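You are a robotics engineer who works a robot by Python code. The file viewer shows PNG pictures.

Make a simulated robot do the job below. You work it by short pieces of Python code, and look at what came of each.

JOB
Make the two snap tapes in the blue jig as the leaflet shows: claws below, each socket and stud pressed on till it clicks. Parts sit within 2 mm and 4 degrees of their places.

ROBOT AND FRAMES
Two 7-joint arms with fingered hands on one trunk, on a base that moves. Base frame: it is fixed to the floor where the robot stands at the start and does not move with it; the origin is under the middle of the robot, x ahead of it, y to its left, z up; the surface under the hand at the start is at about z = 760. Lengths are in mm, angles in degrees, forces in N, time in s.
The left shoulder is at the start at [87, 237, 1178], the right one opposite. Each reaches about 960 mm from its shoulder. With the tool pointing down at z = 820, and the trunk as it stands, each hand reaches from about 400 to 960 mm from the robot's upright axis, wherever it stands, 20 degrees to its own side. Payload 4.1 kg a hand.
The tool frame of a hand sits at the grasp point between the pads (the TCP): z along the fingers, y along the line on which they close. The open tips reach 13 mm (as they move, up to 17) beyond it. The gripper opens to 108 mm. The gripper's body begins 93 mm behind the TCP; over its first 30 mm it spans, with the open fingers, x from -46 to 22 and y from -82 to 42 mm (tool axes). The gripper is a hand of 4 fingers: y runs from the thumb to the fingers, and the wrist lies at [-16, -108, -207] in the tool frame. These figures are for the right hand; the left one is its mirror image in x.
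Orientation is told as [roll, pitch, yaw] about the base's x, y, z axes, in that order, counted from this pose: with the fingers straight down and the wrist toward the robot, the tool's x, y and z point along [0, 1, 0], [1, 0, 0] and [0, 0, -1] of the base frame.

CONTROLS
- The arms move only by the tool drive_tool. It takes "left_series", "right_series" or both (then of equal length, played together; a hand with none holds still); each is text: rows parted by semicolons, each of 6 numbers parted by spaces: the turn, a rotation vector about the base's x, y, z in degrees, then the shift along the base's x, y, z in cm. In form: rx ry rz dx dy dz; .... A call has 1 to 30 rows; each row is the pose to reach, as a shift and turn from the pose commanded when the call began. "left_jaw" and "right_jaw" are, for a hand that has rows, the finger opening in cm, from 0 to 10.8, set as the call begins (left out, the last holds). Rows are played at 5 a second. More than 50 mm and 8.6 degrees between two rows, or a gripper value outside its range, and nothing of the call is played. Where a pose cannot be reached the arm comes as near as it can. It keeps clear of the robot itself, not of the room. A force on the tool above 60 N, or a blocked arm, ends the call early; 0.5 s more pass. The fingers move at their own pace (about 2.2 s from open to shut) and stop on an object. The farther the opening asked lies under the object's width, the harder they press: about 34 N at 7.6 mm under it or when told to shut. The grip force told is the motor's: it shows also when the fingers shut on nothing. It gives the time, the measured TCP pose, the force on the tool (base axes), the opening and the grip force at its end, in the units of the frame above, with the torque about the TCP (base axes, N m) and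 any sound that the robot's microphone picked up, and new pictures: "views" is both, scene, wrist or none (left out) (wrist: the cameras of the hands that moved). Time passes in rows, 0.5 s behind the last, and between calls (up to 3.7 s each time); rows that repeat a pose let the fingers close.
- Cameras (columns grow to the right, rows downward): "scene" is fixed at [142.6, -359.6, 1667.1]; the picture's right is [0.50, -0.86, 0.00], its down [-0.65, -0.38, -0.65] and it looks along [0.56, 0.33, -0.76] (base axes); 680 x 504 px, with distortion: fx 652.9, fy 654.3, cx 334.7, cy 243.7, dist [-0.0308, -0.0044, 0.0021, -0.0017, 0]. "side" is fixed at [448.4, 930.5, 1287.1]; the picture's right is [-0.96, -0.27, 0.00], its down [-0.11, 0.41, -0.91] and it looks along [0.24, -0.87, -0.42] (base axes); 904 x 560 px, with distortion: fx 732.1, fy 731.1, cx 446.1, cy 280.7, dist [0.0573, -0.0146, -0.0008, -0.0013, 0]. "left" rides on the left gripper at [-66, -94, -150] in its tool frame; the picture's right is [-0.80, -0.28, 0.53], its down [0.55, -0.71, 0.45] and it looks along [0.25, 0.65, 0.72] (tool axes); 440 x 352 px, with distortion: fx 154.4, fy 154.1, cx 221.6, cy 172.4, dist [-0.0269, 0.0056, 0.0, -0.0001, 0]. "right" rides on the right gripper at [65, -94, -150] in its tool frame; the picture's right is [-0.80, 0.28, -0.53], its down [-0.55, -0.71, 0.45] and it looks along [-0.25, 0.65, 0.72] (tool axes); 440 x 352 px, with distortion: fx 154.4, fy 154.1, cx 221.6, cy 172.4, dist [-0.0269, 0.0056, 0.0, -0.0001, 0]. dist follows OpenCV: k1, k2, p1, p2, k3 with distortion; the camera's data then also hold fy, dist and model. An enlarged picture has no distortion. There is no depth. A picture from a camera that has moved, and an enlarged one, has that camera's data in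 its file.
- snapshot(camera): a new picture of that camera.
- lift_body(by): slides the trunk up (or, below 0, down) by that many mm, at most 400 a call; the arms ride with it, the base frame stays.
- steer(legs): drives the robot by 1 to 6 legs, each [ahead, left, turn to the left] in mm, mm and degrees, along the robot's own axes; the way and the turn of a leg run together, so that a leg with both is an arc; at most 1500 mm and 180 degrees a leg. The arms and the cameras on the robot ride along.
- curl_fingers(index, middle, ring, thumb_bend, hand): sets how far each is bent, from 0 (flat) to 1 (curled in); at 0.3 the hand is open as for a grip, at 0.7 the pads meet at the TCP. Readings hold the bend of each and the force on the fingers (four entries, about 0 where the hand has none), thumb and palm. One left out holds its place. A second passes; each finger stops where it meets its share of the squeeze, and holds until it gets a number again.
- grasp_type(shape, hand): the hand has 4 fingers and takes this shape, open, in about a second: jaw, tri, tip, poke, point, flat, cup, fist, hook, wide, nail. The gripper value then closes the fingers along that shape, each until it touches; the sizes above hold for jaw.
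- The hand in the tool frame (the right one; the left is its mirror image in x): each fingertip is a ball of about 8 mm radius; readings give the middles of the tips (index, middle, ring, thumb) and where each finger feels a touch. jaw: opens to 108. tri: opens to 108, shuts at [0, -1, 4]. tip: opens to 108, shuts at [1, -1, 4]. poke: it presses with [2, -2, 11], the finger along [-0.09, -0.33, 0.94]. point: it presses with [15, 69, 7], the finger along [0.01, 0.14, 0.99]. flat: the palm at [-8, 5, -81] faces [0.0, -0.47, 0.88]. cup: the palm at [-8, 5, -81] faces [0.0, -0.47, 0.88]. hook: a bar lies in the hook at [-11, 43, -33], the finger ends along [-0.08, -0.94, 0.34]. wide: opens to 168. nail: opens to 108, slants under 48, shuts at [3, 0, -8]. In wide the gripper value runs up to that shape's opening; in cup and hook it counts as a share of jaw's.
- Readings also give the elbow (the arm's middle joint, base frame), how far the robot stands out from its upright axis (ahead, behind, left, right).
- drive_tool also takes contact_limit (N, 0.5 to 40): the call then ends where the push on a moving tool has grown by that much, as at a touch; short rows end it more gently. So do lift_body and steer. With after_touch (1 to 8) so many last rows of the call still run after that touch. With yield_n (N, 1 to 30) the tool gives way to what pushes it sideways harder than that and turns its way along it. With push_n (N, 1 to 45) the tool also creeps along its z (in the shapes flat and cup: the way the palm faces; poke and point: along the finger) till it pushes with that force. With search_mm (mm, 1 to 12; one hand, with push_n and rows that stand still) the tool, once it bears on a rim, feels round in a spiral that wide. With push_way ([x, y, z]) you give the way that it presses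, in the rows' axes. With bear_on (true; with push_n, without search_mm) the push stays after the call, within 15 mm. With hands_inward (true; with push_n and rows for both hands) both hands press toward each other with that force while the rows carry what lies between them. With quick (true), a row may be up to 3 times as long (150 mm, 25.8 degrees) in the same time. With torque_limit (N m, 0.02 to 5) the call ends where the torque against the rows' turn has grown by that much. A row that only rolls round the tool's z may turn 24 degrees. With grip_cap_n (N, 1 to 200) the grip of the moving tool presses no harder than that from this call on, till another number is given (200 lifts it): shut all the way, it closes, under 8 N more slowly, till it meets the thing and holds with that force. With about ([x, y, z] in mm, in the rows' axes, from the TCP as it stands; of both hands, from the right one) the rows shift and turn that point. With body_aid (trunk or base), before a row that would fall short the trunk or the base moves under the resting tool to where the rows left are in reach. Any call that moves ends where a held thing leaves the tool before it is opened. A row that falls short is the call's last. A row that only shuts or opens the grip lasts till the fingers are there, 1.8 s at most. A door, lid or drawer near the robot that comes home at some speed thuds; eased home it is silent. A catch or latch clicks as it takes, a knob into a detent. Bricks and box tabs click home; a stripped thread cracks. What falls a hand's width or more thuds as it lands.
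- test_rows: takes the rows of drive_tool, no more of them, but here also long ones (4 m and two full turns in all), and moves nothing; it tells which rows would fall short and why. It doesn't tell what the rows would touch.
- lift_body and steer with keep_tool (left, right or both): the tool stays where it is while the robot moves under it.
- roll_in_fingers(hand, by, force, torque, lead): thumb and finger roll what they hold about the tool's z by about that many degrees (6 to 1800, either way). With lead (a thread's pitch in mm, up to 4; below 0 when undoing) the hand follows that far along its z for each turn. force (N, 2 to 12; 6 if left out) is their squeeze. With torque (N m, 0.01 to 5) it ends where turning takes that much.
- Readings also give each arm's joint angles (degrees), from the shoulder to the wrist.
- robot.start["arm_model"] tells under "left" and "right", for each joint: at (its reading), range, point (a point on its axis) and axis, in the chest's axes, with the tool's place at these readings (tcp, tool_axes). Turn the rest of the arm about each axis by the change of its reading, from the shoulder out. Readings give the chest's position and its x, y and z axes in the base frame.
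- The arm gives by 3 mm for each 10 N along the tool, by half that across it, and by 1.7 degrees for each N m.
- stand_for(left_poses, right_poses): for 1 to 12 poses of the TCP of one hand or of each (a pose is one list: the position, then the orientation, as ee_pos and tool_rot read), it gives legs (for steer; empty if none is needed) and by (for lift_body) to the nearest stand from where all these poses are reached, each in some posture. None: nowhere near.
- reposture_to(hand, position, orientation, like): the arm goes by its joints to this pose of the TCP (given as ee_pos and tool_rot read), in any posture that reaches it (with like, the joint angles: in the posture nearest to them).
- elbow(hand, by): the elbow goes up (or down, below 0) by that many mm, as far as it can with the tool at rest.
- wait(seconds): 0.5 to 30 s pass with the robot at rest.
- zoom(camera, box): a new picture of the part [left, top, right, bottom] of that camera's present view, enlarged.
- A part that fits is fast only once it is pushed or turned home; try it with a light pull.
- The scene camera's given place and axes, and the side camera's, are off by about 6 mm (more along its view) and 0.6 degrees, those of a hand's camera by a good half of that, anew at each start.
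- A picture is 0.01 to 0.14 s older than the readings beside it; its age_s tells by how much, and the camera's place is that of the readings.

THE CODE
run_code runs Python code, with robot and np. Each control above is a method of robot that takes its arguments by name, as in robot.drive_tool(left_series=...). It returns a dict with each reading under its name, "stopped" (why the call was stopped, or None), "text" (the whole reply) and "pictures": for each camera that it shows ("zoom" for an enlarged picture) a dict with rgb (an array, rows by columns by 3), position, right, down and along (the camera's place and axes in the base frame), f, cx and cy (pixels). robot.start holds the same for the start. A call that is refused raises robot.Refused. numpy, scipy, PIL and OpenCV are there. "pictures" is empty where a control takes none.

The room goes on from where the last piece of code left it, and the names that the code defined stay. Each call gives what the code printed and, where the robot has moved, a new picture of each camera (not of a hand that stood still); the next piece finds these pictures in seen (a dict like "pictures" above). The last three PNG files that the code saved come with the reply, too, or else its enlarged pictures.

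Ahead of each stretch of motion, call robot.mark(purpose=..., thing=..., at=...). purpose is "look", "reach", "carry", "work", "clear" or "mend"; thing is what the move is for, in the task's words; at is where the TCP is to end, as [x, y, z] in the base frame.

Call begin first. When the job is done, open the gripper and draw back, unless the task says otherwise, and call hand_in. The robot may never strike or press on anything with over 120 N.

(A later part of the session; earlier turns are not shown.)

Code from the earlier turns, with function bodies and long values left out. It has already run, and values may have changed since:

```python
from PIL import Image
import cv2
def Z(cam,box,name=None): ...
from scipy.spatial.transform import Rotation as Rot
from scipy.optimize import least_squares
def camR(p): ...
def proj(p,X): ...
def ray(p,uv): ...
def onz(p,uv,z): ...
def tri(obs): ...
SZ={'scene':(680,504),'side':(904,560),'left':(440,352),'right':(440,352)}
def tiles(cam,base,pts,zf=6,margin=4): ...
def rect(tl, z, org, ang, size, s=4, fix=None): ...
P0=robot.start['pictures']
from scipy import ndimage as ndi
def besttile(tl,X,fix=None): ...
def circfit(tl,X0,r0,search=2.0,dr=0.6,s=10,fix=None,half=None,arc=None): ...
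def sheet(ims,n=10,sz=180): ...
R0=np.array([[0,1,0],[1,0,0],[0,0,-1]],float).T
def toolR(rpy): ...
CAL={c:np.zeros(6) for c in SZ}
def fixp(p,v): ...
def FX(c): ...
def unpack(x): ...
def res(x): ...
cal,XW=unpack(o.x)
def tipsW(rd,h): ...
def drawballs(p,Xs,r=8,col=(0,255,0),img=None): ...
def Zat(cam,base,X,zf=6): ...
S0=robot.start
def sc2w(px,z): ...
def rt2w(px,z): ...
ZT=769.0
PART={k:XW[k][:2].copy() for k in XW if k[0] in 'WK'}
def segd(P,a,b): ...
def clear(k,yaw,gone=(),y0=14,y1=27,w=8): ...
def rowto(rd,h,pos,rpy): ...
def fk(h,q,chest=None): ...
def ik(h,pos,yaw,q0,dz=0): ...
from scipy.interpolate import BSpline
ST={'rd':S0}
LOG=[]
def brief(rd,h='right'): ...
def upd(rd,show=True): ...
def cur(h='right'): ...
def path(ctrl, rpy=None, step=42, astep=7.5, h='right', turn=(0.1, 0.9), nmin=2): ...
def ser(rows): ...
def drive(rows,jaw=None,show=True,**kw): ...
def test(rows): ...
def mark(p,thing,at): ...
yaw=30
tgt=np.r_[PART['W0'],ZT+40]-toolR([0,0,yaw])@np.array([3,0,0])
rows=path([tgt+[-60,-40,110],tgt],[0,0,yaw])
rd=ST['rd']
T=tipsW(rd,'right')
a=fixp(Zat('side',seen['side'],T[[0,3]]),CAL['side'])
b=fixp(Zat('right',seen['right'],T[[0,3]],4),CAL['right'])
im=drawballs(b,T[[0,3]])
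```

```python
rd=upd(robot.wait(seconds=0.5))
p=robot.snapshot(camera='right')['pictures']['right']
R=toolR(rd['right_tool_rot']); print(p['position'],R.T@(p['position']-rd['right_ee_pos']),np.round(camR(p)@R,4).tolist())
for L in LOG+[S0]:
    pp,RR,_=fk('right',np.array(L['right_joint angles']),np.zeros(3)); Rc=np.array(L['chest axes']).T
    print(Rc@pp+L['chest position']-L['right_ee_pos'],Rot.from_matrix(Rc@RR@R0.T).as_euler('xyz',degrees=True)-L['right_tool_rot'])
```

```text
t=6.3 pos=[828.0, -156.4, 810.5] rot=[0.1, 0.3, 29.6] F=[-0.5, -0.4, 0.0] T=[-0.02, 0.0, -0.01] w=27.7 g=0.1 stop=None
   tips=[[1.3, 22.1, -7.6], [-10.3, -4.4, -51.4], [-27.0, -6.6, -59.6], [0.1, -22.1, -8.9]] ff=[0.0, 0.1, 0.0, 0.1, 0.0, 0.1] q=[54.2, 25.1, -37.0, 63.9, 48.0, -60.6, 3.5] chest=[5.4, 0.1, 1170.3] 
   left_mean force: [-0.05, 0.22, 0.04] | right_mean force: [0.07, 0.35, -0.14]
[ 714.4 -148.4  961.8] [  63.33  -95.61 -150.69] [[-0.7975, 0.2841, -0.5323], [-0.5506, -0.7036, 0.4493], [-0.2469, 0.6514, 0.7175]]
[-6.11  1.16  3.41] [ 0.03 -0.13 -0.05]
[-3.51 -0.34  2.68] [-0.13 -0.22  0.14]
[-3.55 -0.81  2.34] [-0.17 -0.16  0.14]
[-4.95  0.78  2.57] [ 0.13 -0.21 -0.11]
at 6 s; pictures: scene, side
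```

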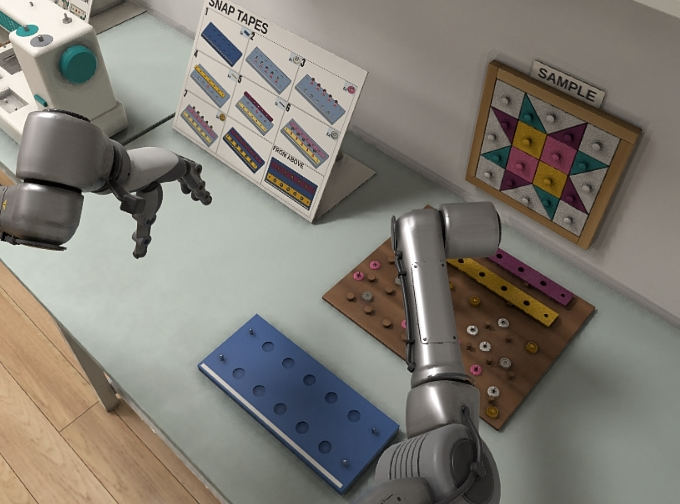

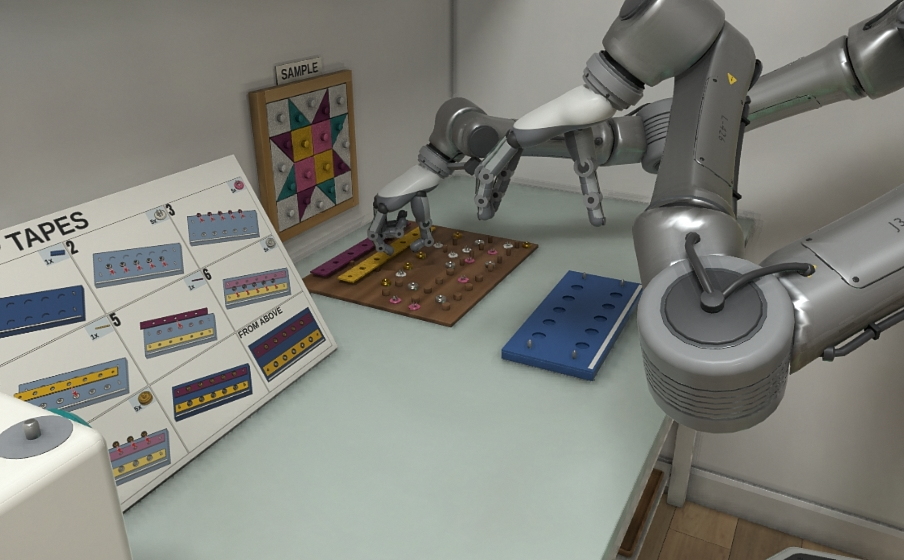

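```python
def circfit(tl,X0,r0,search=2.0,dr=0.6,s=10,fix=None,half=None,arc=None,gs=0.3,keep=1.0):
    from scipy.optimize import minimize
    X0=np.array(X0,float); a=np.linspace(0,2*np.pi,12)
    m,p=besttile(tl,X0+np.c_[np.cos(a),np.sin(a),0*a]*(r0+1),fix)
    if m<1: return None
    half=half or r0+search+3
    img,back=rect([p],X0[2],X0,0,(2*half,2*half),s)
    f=ndi.gaussian_filter(np.sqrt(img.astype(np.float32)),(1.2,1.2,0))
    gx=np.ascontiguousarray(np.gradient(f,axis=1)); gy=np.ascontiguousarray(np.gradient(f,axis=0))
    th=np.linspace(0,2*np.pi,120,endpoint=False) if arc is None else np.radians(np.linspace(arc[0],arc[1],100))
    c,sn=np.cos(th),np.sin(th); Hh=img.shape[0]
    def score(cx,cy,r):
        x=np.clip(np.atleast_1d(cx)[:,None]+r*c,0,Hh-1.001); y=np.clip(np.atleast_1d(cy)[:,None]+r*sn,0,Hh-1.001)
        i=y.astype(int); j=x.astype(int); fy=(y-i)[...,None]; fx=(x-j)[...,None]
        I=lambda g:(g[i,j]*(1-fx)+g[i,j+1]*fx)*(1-fy)+(g[i+1,j]*(1-fx)+g[i+1,j+1]*fx)*fy
        Gx,Gy=I(gx),I(gy)
        gr=((Gx*c[:,None]+Gy*sn[:,None])**2).sum(-1); gt=((-Gx*sn[:,None]+Gy*c[:,None])**2).sum(-1)
        return np.mean(np.maximum(gr-gt,1e-9)**0.25,1)
    H=Hh/2; g=np.arange(-search,search+.01,gs)*s+H; cx,cy=[v.ravel() for v in np.meshgrid(g,g)]
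    k=np.argmax(score(cx,cy,r0*s)); v0=np.array([cx[k],cy[k],r0*s])
    o=minimize(lambda v:-score(*v)[0]+10*max(0,abs(v[2]-r0*s)-dr*s),v0,method='Nelder-Mead',options=dict(initial_simplex=v0+np.vstack([np.zeros(3),np.diag([1.5,1.5,min(1.5,dr*s)])]),xatol=.05,fatol=1e-5))
    X=back(o.x[:2])[0]; vis=img.copy()
    for t in th[::4]: cv2.circle(vis,(int(round(o.x[0]+o.x[2]*np.cos(t))),int(round(o.x[1]+o.x[2]*np.sin(t)))),1,(0,255,0),-1)
    return dict(X=X,r=o.x[2]/s,score=-o.fun,vis=vis,p=p,uv=proj(p,X)[0])
RAD={n:(9.7 if n[0] in 'fb' else 8.95 if n[0] in 'WK' else 3.6 if n[1] in '06' else 5.65) for n in XW}
def measure(cam,base,names_,cal,search=3.5,zf=5):
    out={}; q=fixp(base,cal)
    for n in names_:
        uv=proj(q,XW[n])[0]; W,H=SZ[cam]
        if not(6<uv[0]<W-6 and 6<uv[1]<H-6): continue
        t=Zat(cam,q,[XW[n]],zf); r=circfit([t],XW[n],RAD[n],search=search,dr=0.25,fix=lambda p:fixp(p,cal))
        if r: r['raw']=t; out[n]=r
    return out
def pnp(M,cal,sp=3,sr=0.3):
    def f(v):
        r=[]
        for n,m in M.items():
            q=fixp(m['raw'],v); r+=list((proj(q,XW[n])[0]-m['uv'])*np.linalg.norm(XW[n]-q['position'])/q['f']/0.1)
        return np.r_[r,(v-cal)/np.r_[[sp]*3,[sr]*3]]
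    o=least_squares(f,cal,loss='soft_l1'); return o.x,dict(zip(M,np.round(np.linalg.norm(o.fun[:-6].reshape(-1,2),axis=1)*0.1,2)))
base=robot.snapshot(camera='right')['pictures']['right']
M1=measure('right',base,['W0','W1','W2','K0','K1','K2','y0','y4','y5','y6','p4','p5','p6'],CAL['right'])
Image.fromarray(sheet([m['vis'] for m in M1.values()],7,200)).save('z1.png')
v1,e=pnp(M1,CAL['right']); print(v1,e,CAL['right']); H1=(base,v1,ST['rd'])
T=tipsW(ST['rd'],'right')
sa=fixp(Zat('side',seen['side'],T[[0,3]]),CAL['side'])
wa=fixp(Zat('right',base,T[[0,3]],5),v1)
def crop(p,c,hw,k):
    x0,y0=int(c[0]-hw[0]),int(c[1]-hw[1]); q=dict(p)
    A=np.array([[k,0,-x0*k],[0,k,-y0*k]],float); q['rgb']=cv2.warpAffine(p['rgb'],A,(int(2*hw[0]*k),int(2*hw[1]*k)),flags=cv2.INTER_CUBIC)
    q['f']=p['f']*k; q['cx']=(p['cx']-x0)*k; q['cy']=(p['cy']-y0)*k; return q
def bright(im,g=0.65): return (255*(im/255.)**g).astype(np.uint8)
sa2=crop(sa,proj(sa,T[[0,3]]).mean(0),(190,90),4); wa2=crop(wa,proj(wa,T[[0,3]]).mean(0),(120,150),3)
Image.fromarray(bright(sa2['rgb'])).save('z2.png'); Image.fromarray(bright(wa2['rgb'])).save('z3.png')
```

```text
[-2.8  -0.74  0.59  0.05 -0.12  0.05] {'W0': np.float64(0.07), 'W1': np.float64(0.04), 'W2': np.float64(0.03), 'K0': np.float64(0.03), 'K1': np.float64(0.05), 'K2': np.float64(0.1), 'y0': np.float64(0.12), 'y4': np.float64(0.04), 'y5': np.float64(0.08), 'y6': np.float64(0.06), 'p4': np.float64(0.06), 'p5': np.float64(0.02), 'p6': np.float64(0.02)} [-1.97  0.75  0.67  0.03 -0.28  0.06]
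at 6 s; pictures: z1.png, z2.png, z3.png
```

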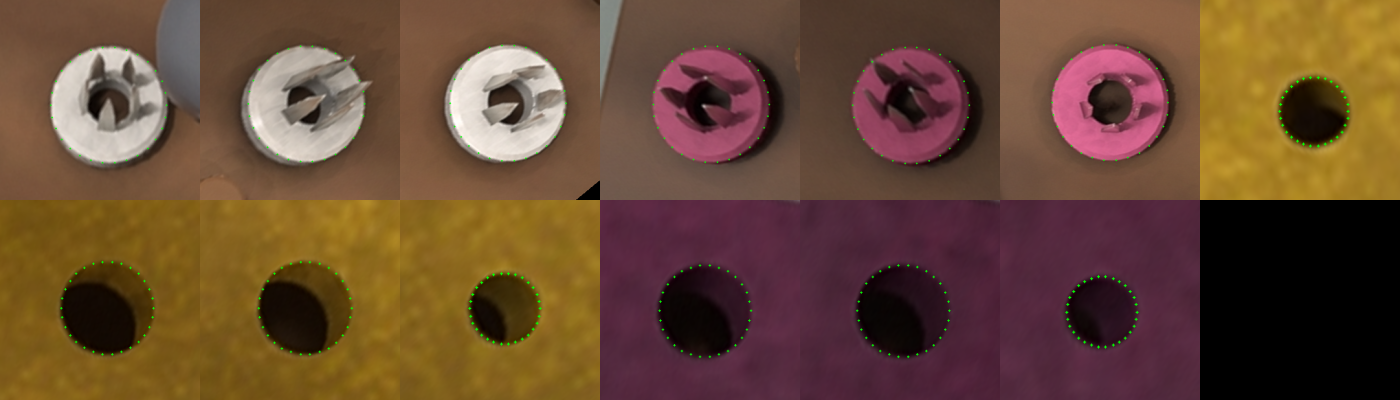

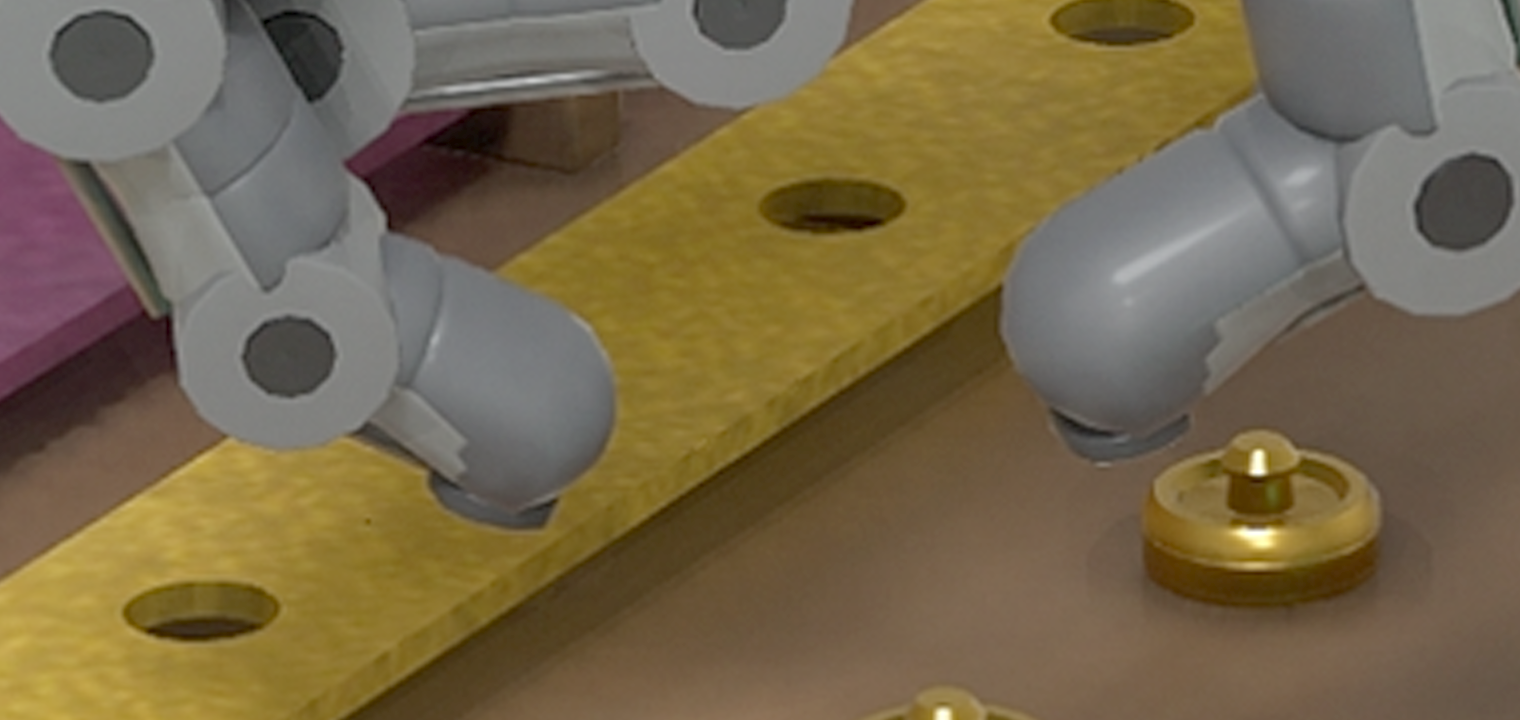

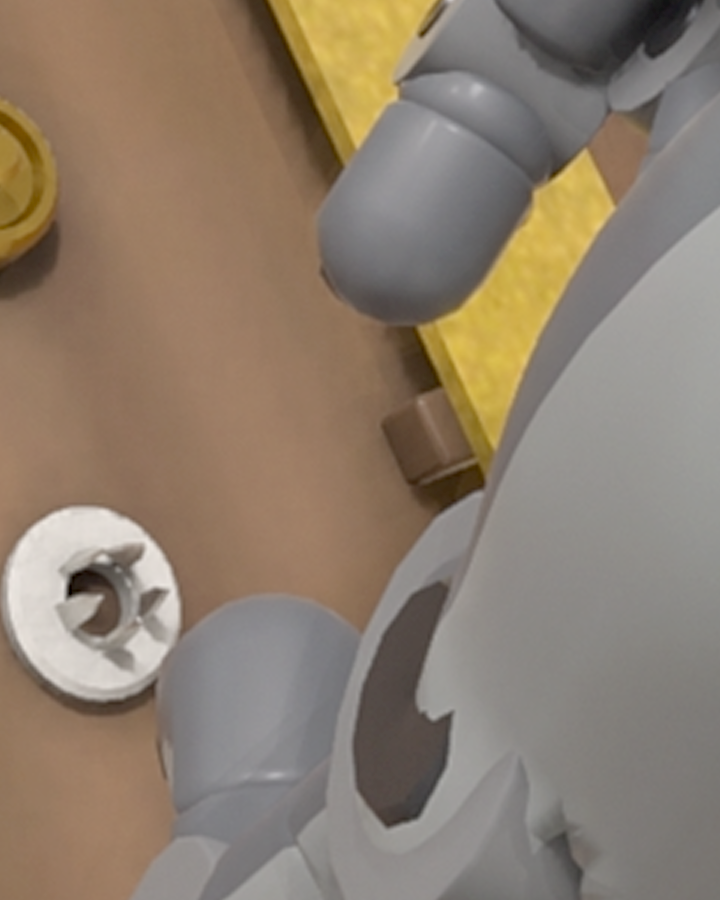

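```python
rd=ST['rd']; R=toolR(rd['right_tool_rot']); T=tipsW(rd,'right')
bi,e1=tri([(sa2,(513,405)),(wa2,(408,236))]); bt_,e2=tri([(sa2,(1112,322)),(wa2,(272,708))])
print(bi,e1,bt_,e2); print('vs reading',bi-T[0],bt_-T[3]); print('tool axes',R.T@(bi-T[0]),R.T@(bt_-T[3]))
qc=fixp(base,v1); print('cam in tool by reading',R.T@(qc['position']-rd['right_ee_pos']))
q0_=fixp(P0['right'],CAL['right']); print(toolR(S0['right_tool_rot']).T@(q0_['position']-S0['right_ee_pos']))
print('mid - claw',(bi+bt_)/2-XW['W0'])
# nails and knuckles in the pinch plane
def onplane(p,uv,X0,n):
    d=ray(p,uv)[0]; return p['position']+d*((X0-p['position'])@n)/(d@n)
mid=(bi+bt_)/2
for nm,uv,off in [('nail i',(490,503),0),('nail t',(1120,440),0),('knuckle i',(289,355),8),('knuckle t',(1463,202),9),('pip i',(101,53),8)]:
    print(nm,R.T@(onplane(sa2,uv,mid+off*R[:,0],R[:,0])-mid))
```

```text
[ 842.63 -144.79  818.56] [0.3156876806950738, 0.31568768069490877] [ 805.97 -167.24  819.69] [0.09739435514280763, 0.09739435514292022]
vs reading [-3.98 -0.45  0.57] [-2.82 -0.02  0.17]
tool axes [ 1.58 -3.69 -0.55] [ 1.37 -2.46 -0.16]
cam in tool by reading [  65.82  -95.51 -149.11]
[  65.64  -94.61 -149.18]
mid - claw [-3.68  0.57 47.79]
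nail i [ 0.   23.06  8.18]
nail t [  0.   -21.77   8.3 ]
knuckle i [ 8.   37.86 -7.69]
knuckle t [  9.   -44.72 -10.74]
pip i [  8.    49.74 -31.12]
at 6 s; pictures: none, as the robot has not moved
```

```python
RCT=camR(qc)@R      # tool axes -> camera axes
def tipmid(rd): t=np.array(rd['right_fingertips']); return (t[0]+t[3])/2
TCP_C=camR(qc)@(mid-R@tipmid(rd)-qc['position'])
def handA(q): 
    Rc=camR(q); return q['position']+Rc.T@TCP_C, Rc.T@RCT
print(handA(qc)[0]-rd['right_ee_pos'])
CAL['right']=v1
d=np.array([3.3,-0.8,-36.]); p0,r0=cur()
mark('reach','white claw',p0+d)
drive(path([p0+[d[0],d[1],-14],p0+d],[0,0,30],step=10),jaw=20,contact_limit=4)
base=robot.snapshot(camera='right')['pictures']['right']
M=measure('right',base,['W0','W1','W2','K0','K1','K2','y0','y4','y5','y6','p4','p5','p6'],CAL['right'])
v,e=pnp(M,CAL['right']); print(v,e); q=fixp(base,v); pa,Ra=handA(q); rd=ST['rd']
print('A - reading',pa-rd['right_ee_pos'],'mid-claw',pa+Ra@tipmid(rd)-XW['W0'],Ra.T@(pa+Ra@tipmid(rd)-XW['W0']))
T=pa+np.array(rd['right_fingertips'])@Ra.T
sa=fixp(Zat('side',P0['side'],T[[0,3]]),CAL['side']); wa=fixp(Zat('right',base,T[[0,3]],5),v)
sa2=crop(sa,proj(sa,T[[0,3]]).mean(0),(190,90),4); wa2=crop(wa,proj(wa,T[[0,3]]).mean(0),(120,130),3)
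Image.fromarray(drawballs(sa2,T[[0,3]],img=bright(sa2['rgb']))).save('z2.png'); Image.fromarray(drawballs(wa2,T[[0,3]],img=bright(wa2['rgb']))).save('z3.png')
```

```text
[-3.4  -0.23  0.37]
t=8.3 pos=[829.7, -157.8, 775.0] rot=[0.1, -0.2, 30.1] F=[0.8, -0.1, -0.4] T=[0.0, 0.05, 0.03] w=20.1 g=0.0 stop=None
   tips=[[1.8, 18.0, -7.4], [-9.4, -3.4, -51.3], [-26.5, -8.6, -60.2], [1.0, -18.0, -8.6]] ff=[0.1, 0.0, 0.0, 0.0, 0.1, 0.0] q=[53.4, 23.2, -37.6, 58.8, 48.4, -55.9, 0.2] chest=[5.4, -0.0, 1170.3] 
   right joints allow a turn about the tool's z of: [90.0, -30.0]
[-2.04 -0.47 -0.52 -0.01 -0.24  0.1 ] {'W0': np.float64(0.11), 'W1': np.float64(0.06), 'K0': np.float64(0.07), 'K1': np.float64(0.06), 'K2': np.float64(0.15), 'y0': np.float64(0.11), 'y4': np.float64(0.04), 'y5': np.float64(0.06), 'y6': np.float64(0.11), 'p4': np.float64(0.12), 'p5': np.float64(0.03), 'p6': np.float64(0.04)}
A - reading [-2.41  0.59  0.26] mid-claw [-1.4   0.56 11.93] [  1.21  -0.91 -11.93]
at 8 s; pictures: scene, right, side, z2.png, z3.png
```

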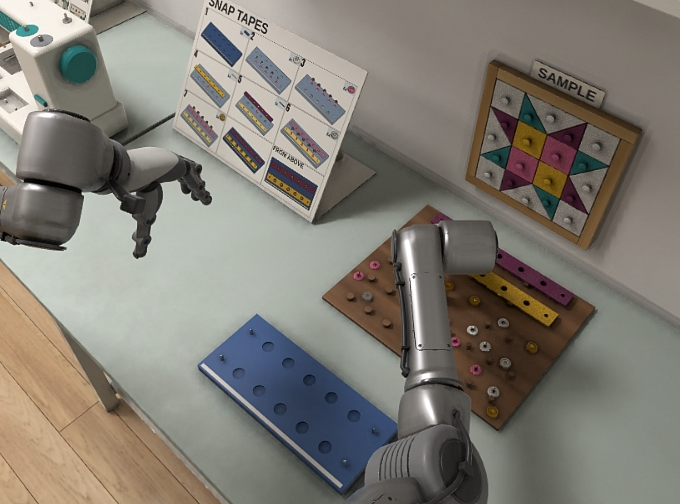

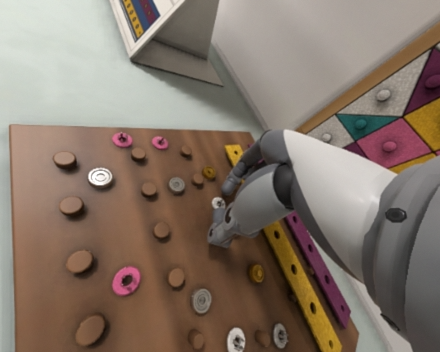

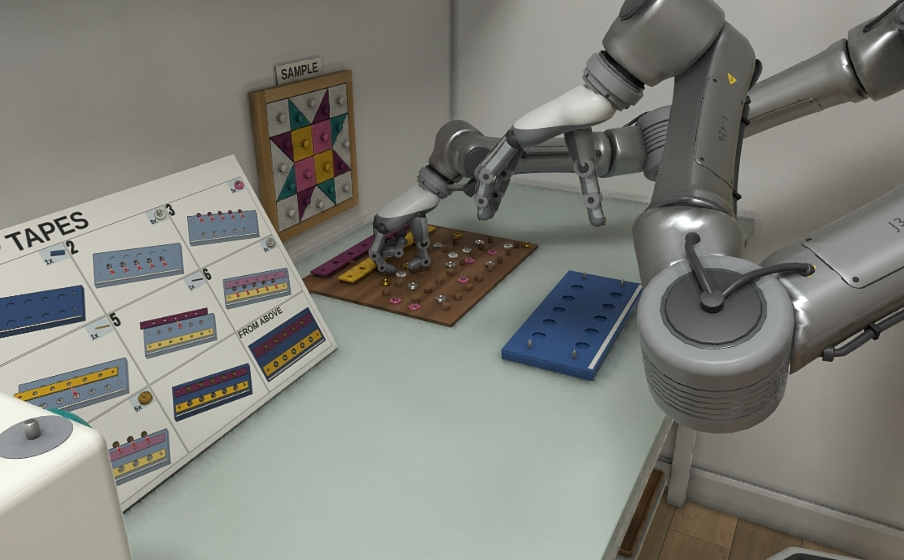

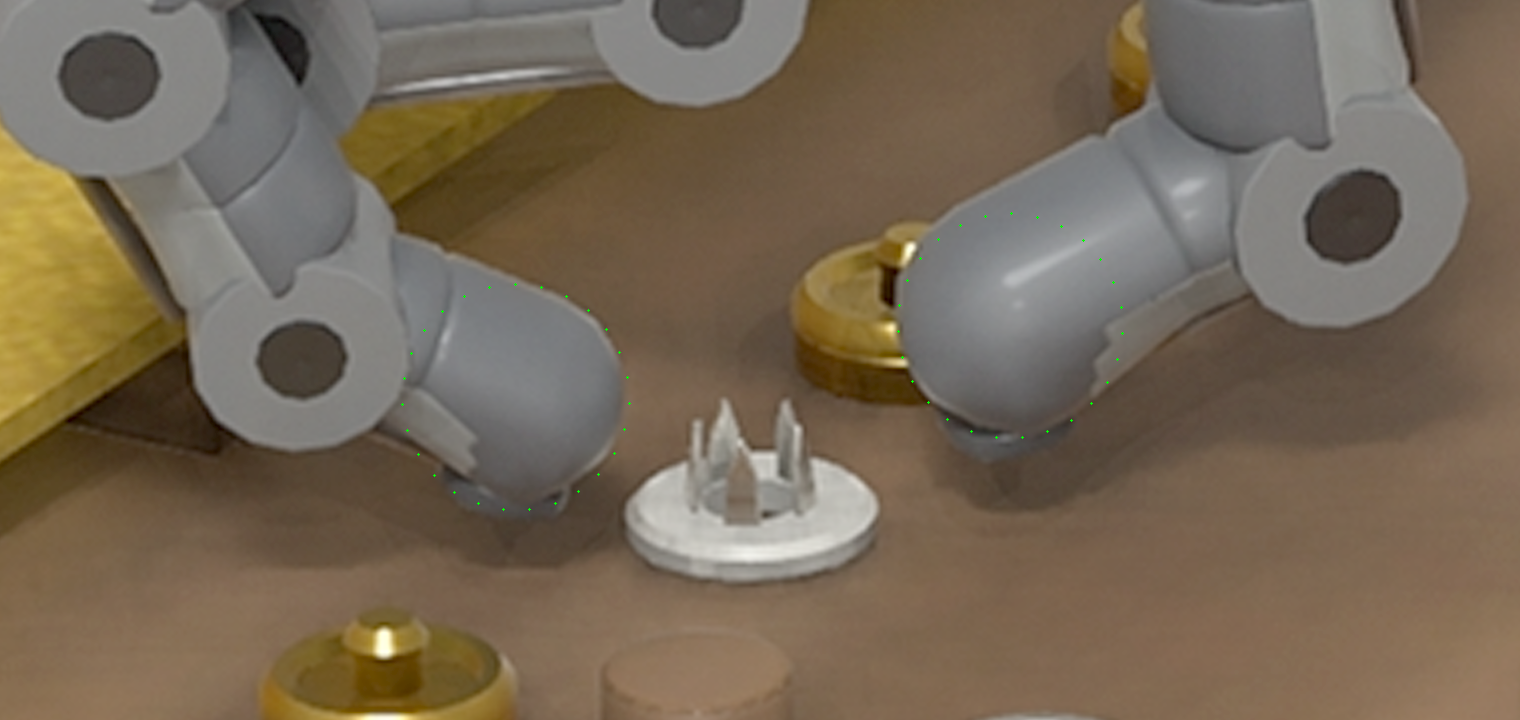

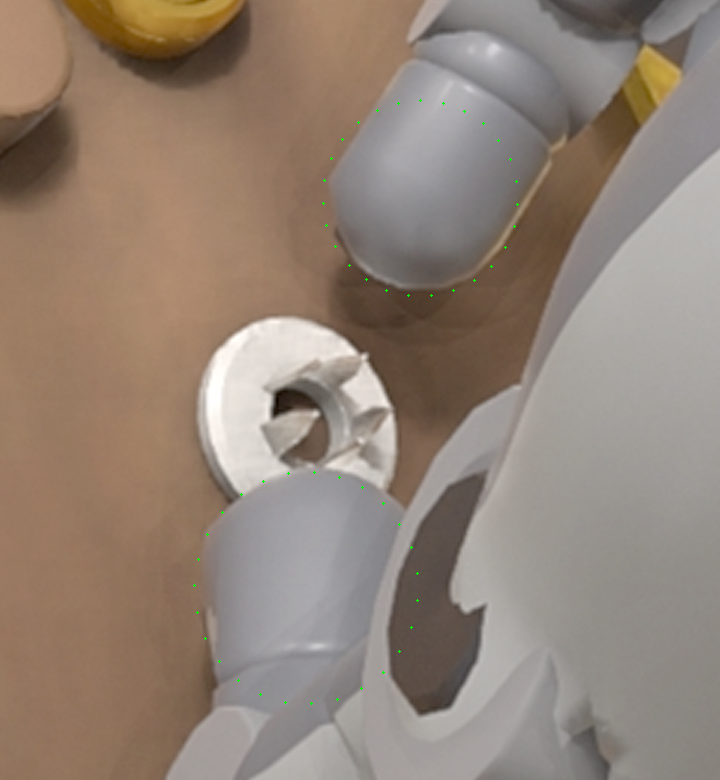

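```python
d=Ra@np.array([-2.1,0.5,0]); d[2]=-2.5
rows=np.array([np.r_[0,0,0,d*[.7,.7,.4]/10],np.r_[0,0,0,d/10],np.r_[0,0,0,d/10],np.r_[0,0,0,d/10],np.r_[0,0,0,d/10]])
mark('reach','white claw',cur()[0]+d)
drive(rows,push_n=3)
def look(names_,tgt=None,k=4,save=True):
    base=robot.snapshot(camera='right')['pictures']['right']
    M=measure('right',base,names_,CAL['right'])
    v,e=pnp(M,CAL['right']); q=fixp(base,v); pa,Ra=handA(q); rd=ST['rd']
    print('pnp',v,{k:float(x) for k,x in e.items()}); print('A - reading',pa-rd['right_ee_pos'],'TCP A',pa,'rot',Rot.from_matrix(Ra@R0.T).as_euler('xyz',degrees=True))
    T=pa+np.array(rd['right_fingertips'])@Ra.T
    if tgt is not None: print('mid-target (tool axes)',Ra.T@(pa+Ra@tipmid(rd)-tgt))
    sa=fixp(Zat('side',P0['side'],T[[0,3]]),CAL['side']); wa=fixp(Zat('right',base,T[[0,3]],6),v)
    sa2=crop(sa,proj(sa,T[[0,3]]).mean(0),(130,90),4); wa2=crop(wa,proj(wa,T[[0,3]]).mean(0)+[-15,0],(120,120),3)
    if save: Image.fromarray(np.hstack([bright(sa2['rgb']),bright(wa2['rgb'])])).save('z1.png')
    return dict(base=base,v=v,q=q,pa=pa,Ra=Ra,sa=sa,wa=wa,sa2=sa2,wa2=wa2,M=M,T=T)
L=look(['W1','W2','K0','K1','K2','y0','y4','y5','y6','p4','p5','p6'],XW['W0'])
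```

```text
t=9.5 pos=[832.7, -159.7, 769.4] rot=[0.0, -0.4, 30.2] F=[1.0, -0.6, 3.1] T=[0.06, -0.02, -0.02] w=20.6 g=0.1 stop=None
   tips=[[1.7, 18.5, -8.5], [-9.4, -3.4, -51.3], [-26.5, -8.6, -60.2], [1.0, -18.0, -8.6]] ff=[3.3, 0.1, 0.1, 0.0, 0.1, 0.0] q=[53.6, 22.8, -37.7, 57.2, 48.7, -54.8, -0.8] chest=[5.0, 0.2, 1170.4] 
   left_mean force: [-0.11, 0.05, -0.27] | right_mean force: [0.6, 0.48, 1.38] | right_touch: [[4.6, 14.9, 0.5], -, -, -] | right joints allow a turn about the tool's z of: [90.0, -20.0]
pnp [-2.24  0.43  0.36 -0.01 -0.29  0.13] {'K0': 0.04, 'K1': 0.06, 'K2': 0.15, 'y0': 0.1, 'y4': 0.06, 'y5': 0.11, 'p4': 0.08, 'p5': 0.02, 'p6': 0.01}
A - reading [-2.95  1.    0.21] TCP A [ 829.75 -158.7   769.61] rot [ 0.08 -0.25 30.11]
mid-target (tool axes) [-1.37  0.72 -6.82]
at 10 s; pictures: scene, right, side, z1.png
```

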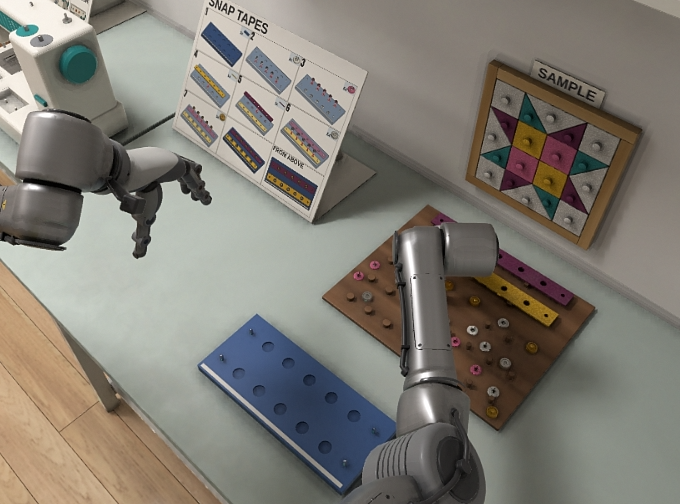

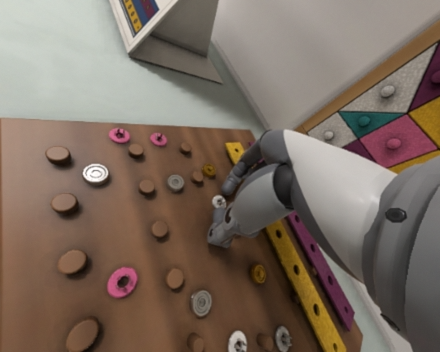

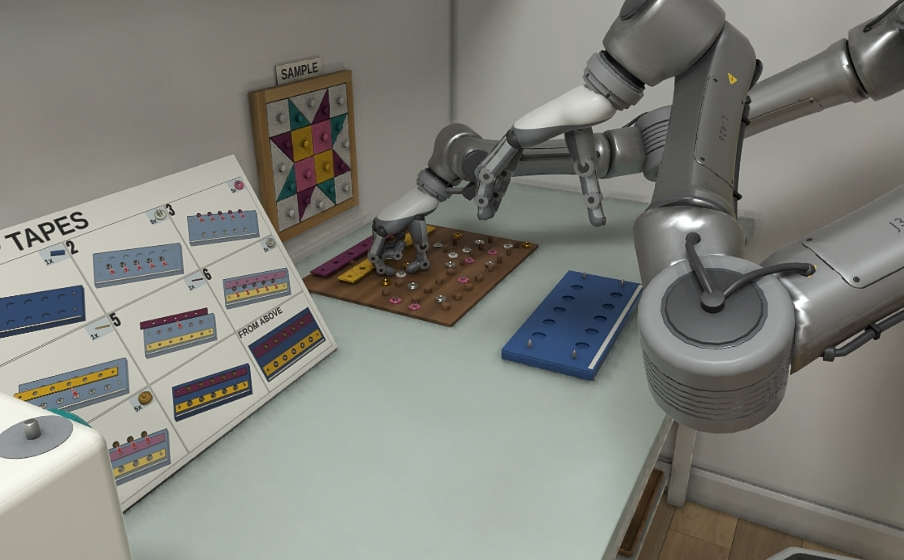

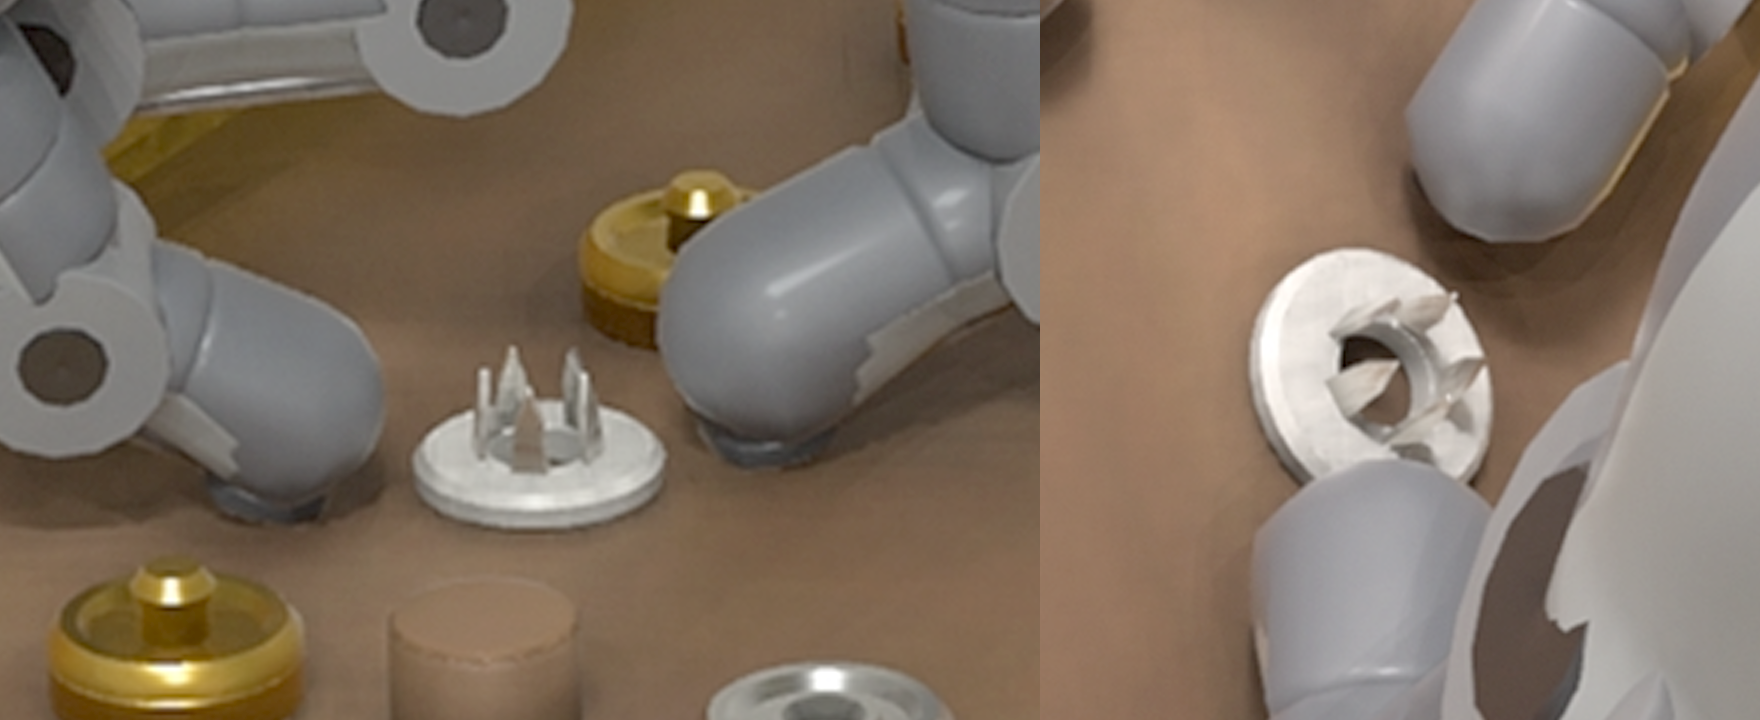

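```python
drive(np.zeros((6,6)),jaw=0,grip_cap_n=5,push_n=3)
L=look(['W1','W2','K0','K1','K2','y0','y4','y5','y6','p4','p5','p6'],XW['W0'])
```

```text
t=11.6 pos=[833.2, -159.7, 769.2] rot=[0.1, -0.3, 30.2] F=[0.0, -0.3, 4.1] T=[0.01, -0.02, -0.01] w=10.1 g=5.1 stop=None
   tips=[[2.9, 13.8, -7.1], [-9.2, -2.7, -62.0], [-26.9, -5.9, -68.7], [1.4, -11.6, -10.0]] ff=[5.0, 0.1, 0.0, 0.1, 4.0, 0.0] q=[53.6, 22.8, -37.7, 57.1, 48.9, -54.9, -0.9] chest=[4.9, 0.2, 1170.3] 
   left_mean force: [0.0, -0.15, -0.09] | right_mean force: [0.3, 0.75, 3.01] | right_touch: [[2.1, 10.9, -0.9], -, -, [2.3, -7.9, -1.1]] | right joints allow a turn about the tool's z of: [90.0, -20.0]
pnp [-2.3  -0.47  0.7   0.06 -0.2   0.1 ] {'K0': 0.05, 'K1': 0.07, 'K2': 0.14, 'y0': 0.1, 'y4': 0.04, 'y5': 0.07, 'p4': 0.1, 'p5': 0.05, 'p6': 0.01}
A - reading [-3.4   0.57  0.52] TCP A [ 829.8  -159.13  769.72] rot [ 0.12 -0.2  30.12]
mid-target (tool axes) [-0.96  1.39 -6.94]
at 12 s; pictures: scene, right, side, z1.png
```

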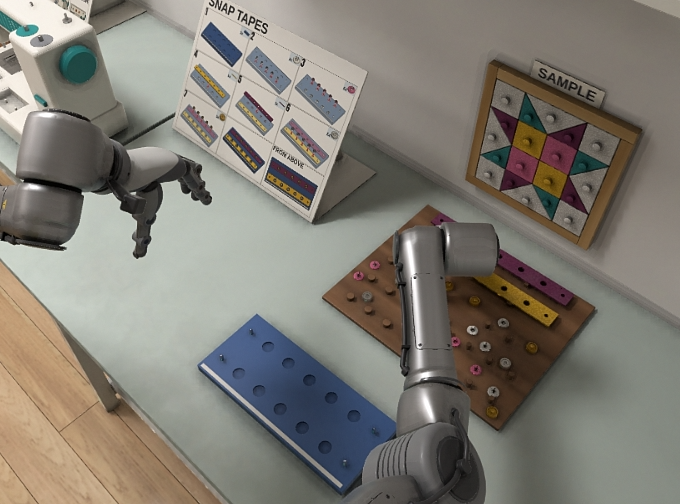

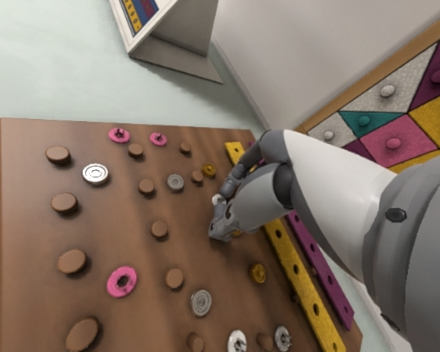

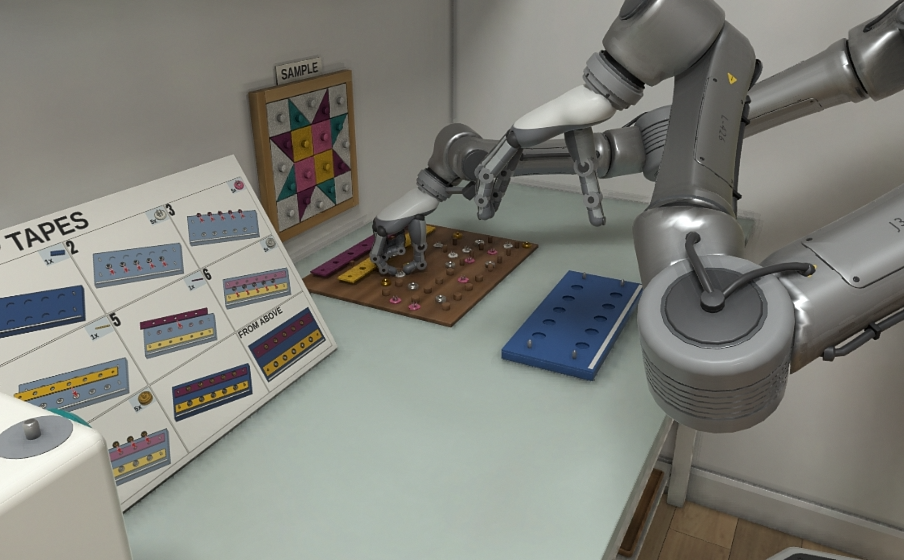

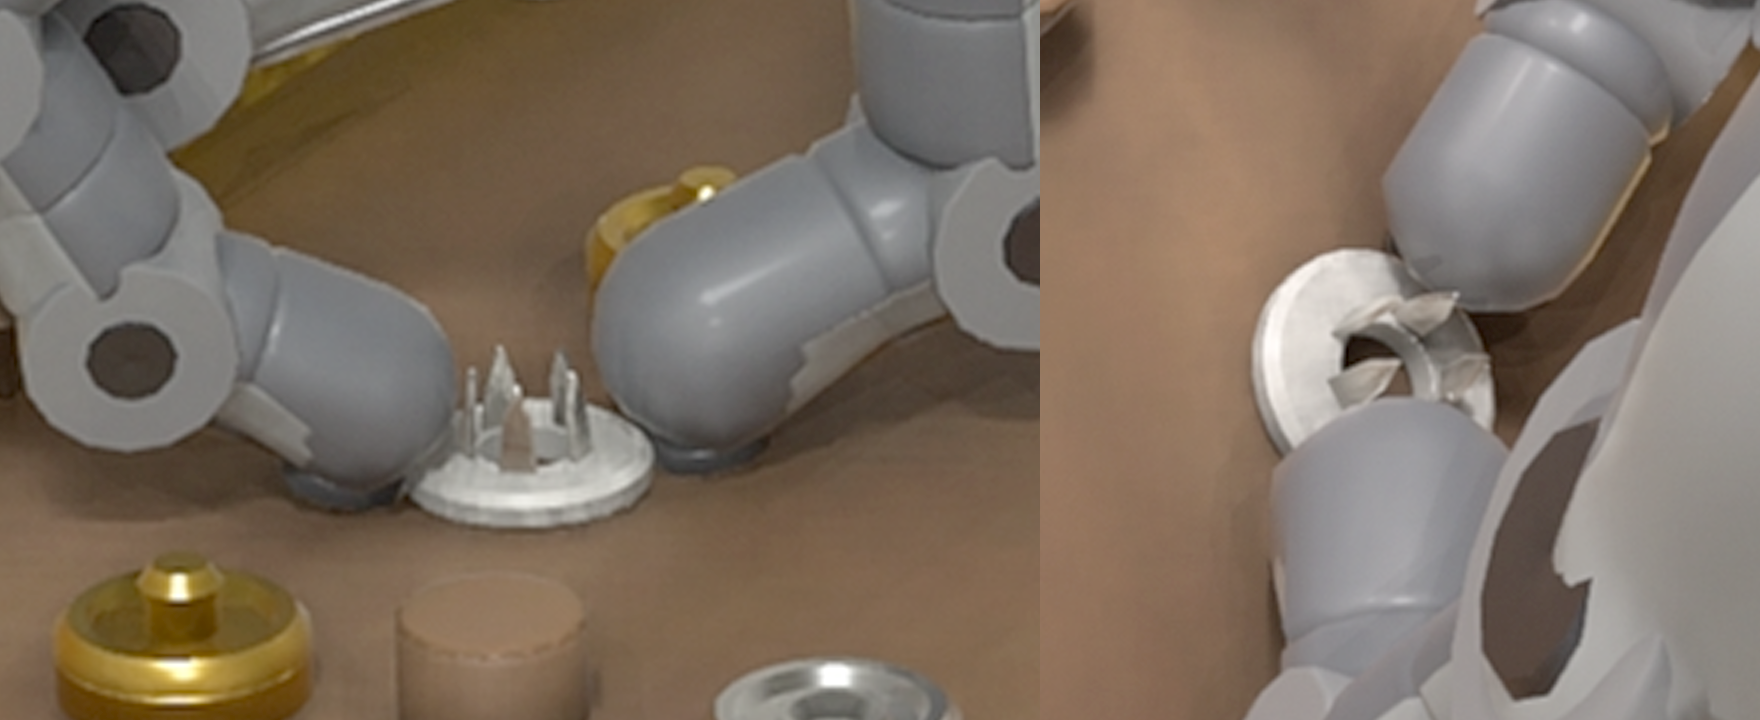

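```python
mark('carry','white claw',np.r_[XW['f0'][:2]+[3,0],779])
drive([[0,0,0,0,0,.5],[0,0,0,0,0,1.3],[0,0,0,0,0,2.1],[0,0,0,0,0,2.9]])
L=look(['W1','W2','K0','K1','K2','y0','y4','y5','y6','p4','p5','p6'],XW['W0'])
```

```text
t=12.8 pos=[832.0, -159.4, 796.9] rot=[0.1, -0.3, 30.2] F=[-0.3, 0.5, 0.2] T=[-0.01, 0.01, 0.0] w=7.9 g=2.8 stop=None
   tips=[[3.4, 13.9, -6.8], [-9.6, -2.6, -58.9], [-26.8, -6.1, -66.0], [2.1, -12.8, -8.6]] ff=[3.2, 0.1, 0.0, 0.0, 2.8, 0.0] q=[54.3, 24.2, -36.9, 60.7, 48.7, -58.2, 0.8] chest=[5.4, 0.1, 1170.3] 
   right_touch: [[2.4, 9.9, 0.1], -, -, [1.4, -7.2, 0.0]] | right joints allow a turn about the tool's z of: [90.0, -30.0]
pnp [-3.14 -0.31 -0.46  0.05 -0.22  0.09] {'W1': 0.05, 'K0': 0.01, 'K1': 0.06, 'K2': 0.16, 'y0': 0.09, 'y4': 0.04, 'y5': 0.04, 'y6': 0.07, 'p4': 0.08, 'p5': 0.01, 'p6': 0.0}
A - reading [-1.93  0.52  0.58] TCP A [ 830.07 -158.88  797.48] rot [ 0.09 -0.21 30.12]
mid-target (tool axes) [ -0.24   1.3  -33.85]
at 13 s; pictures: scene, right, side, z1.png
```

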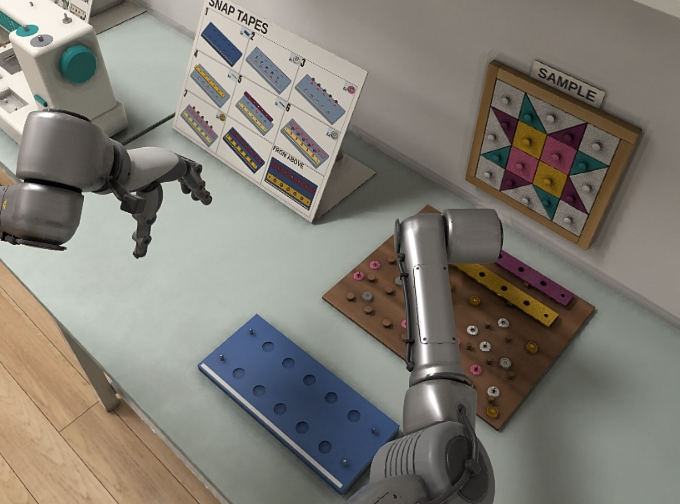

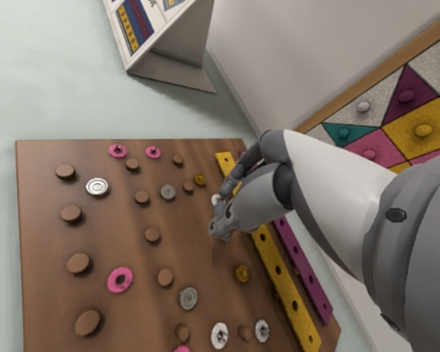

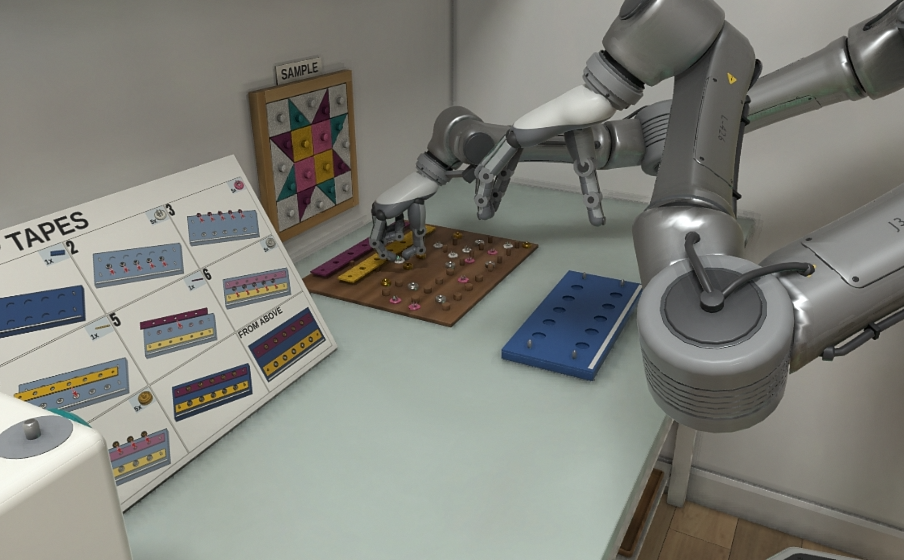

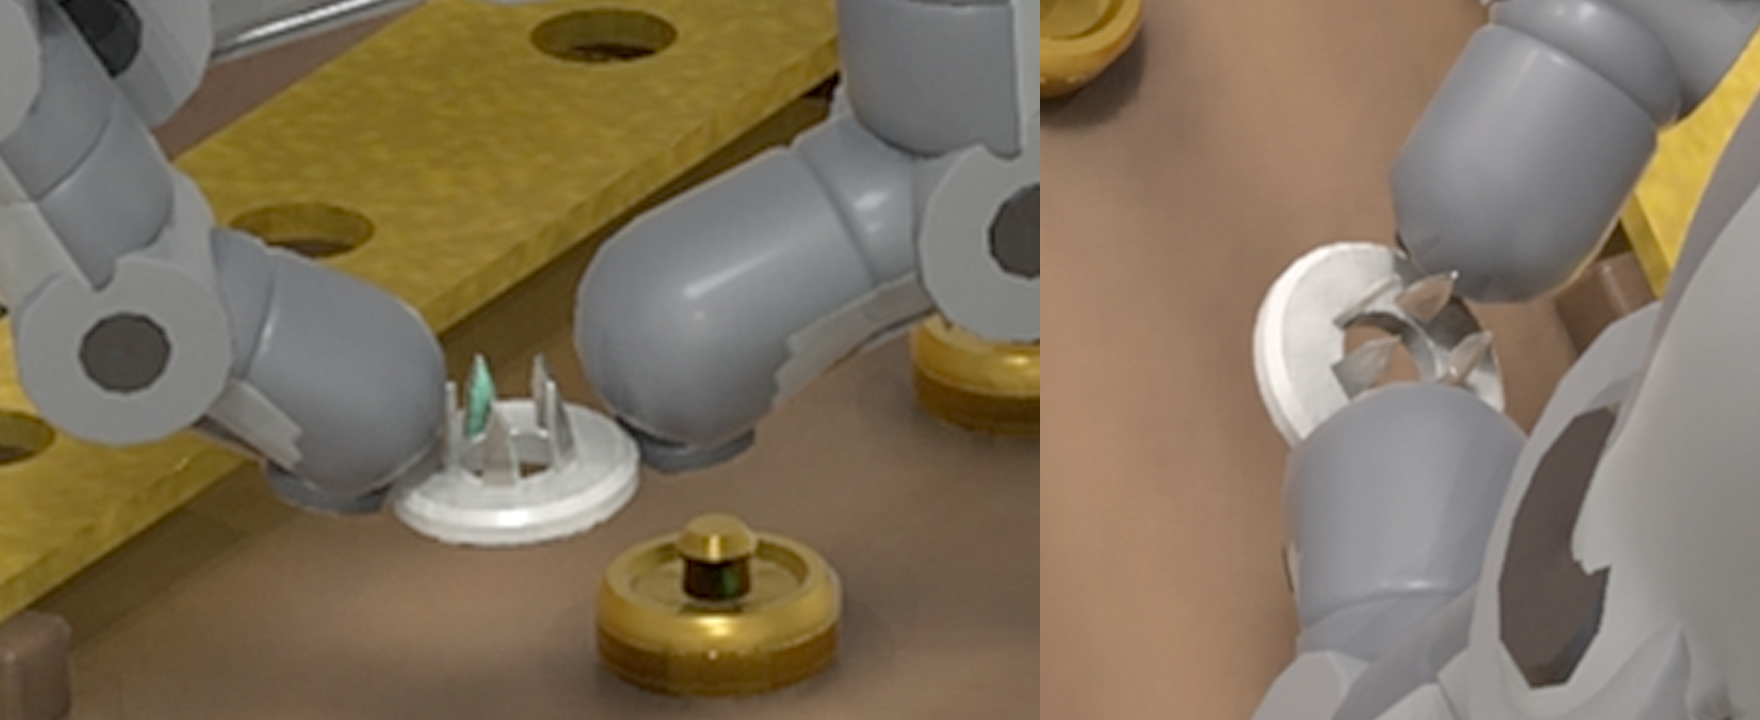

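```python
OFF=np.array([-2.6,0.6,0.4])   # adjusted frame minus readings
ZJ=XW['f0'][2]
def tcp_for(XA,yaw,intool=(2.4,1.0,0)): return np.array(XA,float)-OFF-toolR([0,0,yaw])@np.array(intool,float)
yaw=35; tgt=tcp_for(np.r_[XW['f0'][:2],ZJ+10],yaw); p0,_=cur()
rows=path([p0+[-25,12,35],tgt+[25,-12,45],tgt],[0,0,yaw],step=40); print(len(rows))
if test(rows): drive(rows)
JN=[f'{a}{i}' for a in 'fb' for i in range(5)]
L=look(['f1','f2','f3','b1','b2','b3','b4'],XW['f0'])
Image.fromarray(sheet([m['vis'] for m in L['M'].values()],7,200)).save('z2.png')
```

```text
14
test: every row is in reach
t=16.1 pos=[506.4, 18.4, 787.8] rot=[0.1, 0.1, 35.3] F=[0.3, -1.1, -0.4] T=[-0.03, 0.04, 0.0] w=7.1 g=2.8 stop=None
   tips=[[2.6, 13.6, -6.3], [-9.6, -2.6, -58.9], [-26.8, -6.1, -66.0], [2.1, -12.8, -8.6]] ff=[3.3, 0.1, 0.0, 0.1, 3.2, 0.1] q=[27.7, 19.7, -53.8, 121.4, 14.6, -85.9, 36.3] chest=[4.4, 1.1, 1170.4] 
   right_touch: [[1.9, 10.2, 0.6], -, -, [2.9, -7.5, -0.2]] | right joints allow a turn about the tool's z of: [60.0, -170.0]
pnp [-1.17 -1.39  1.84  0.08 -0.22  0.1 ] {'f1': 0.05, 'f2': 0.0, 'f3': 0.04, 'b1': 0.11, 'b2': 0.04, 'b3': 0.01, 'b4': 0.03}
A - reading [-2.63  0.18  0.19] TCP A [503.77  18.58 787.99] rot [ 0.07  0.16 35.09]
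mid-target (tool axes) [  0.25  -0.16 -17.33]
at 16 s; pictures: scene, right, side, z1.png, z2.png
```

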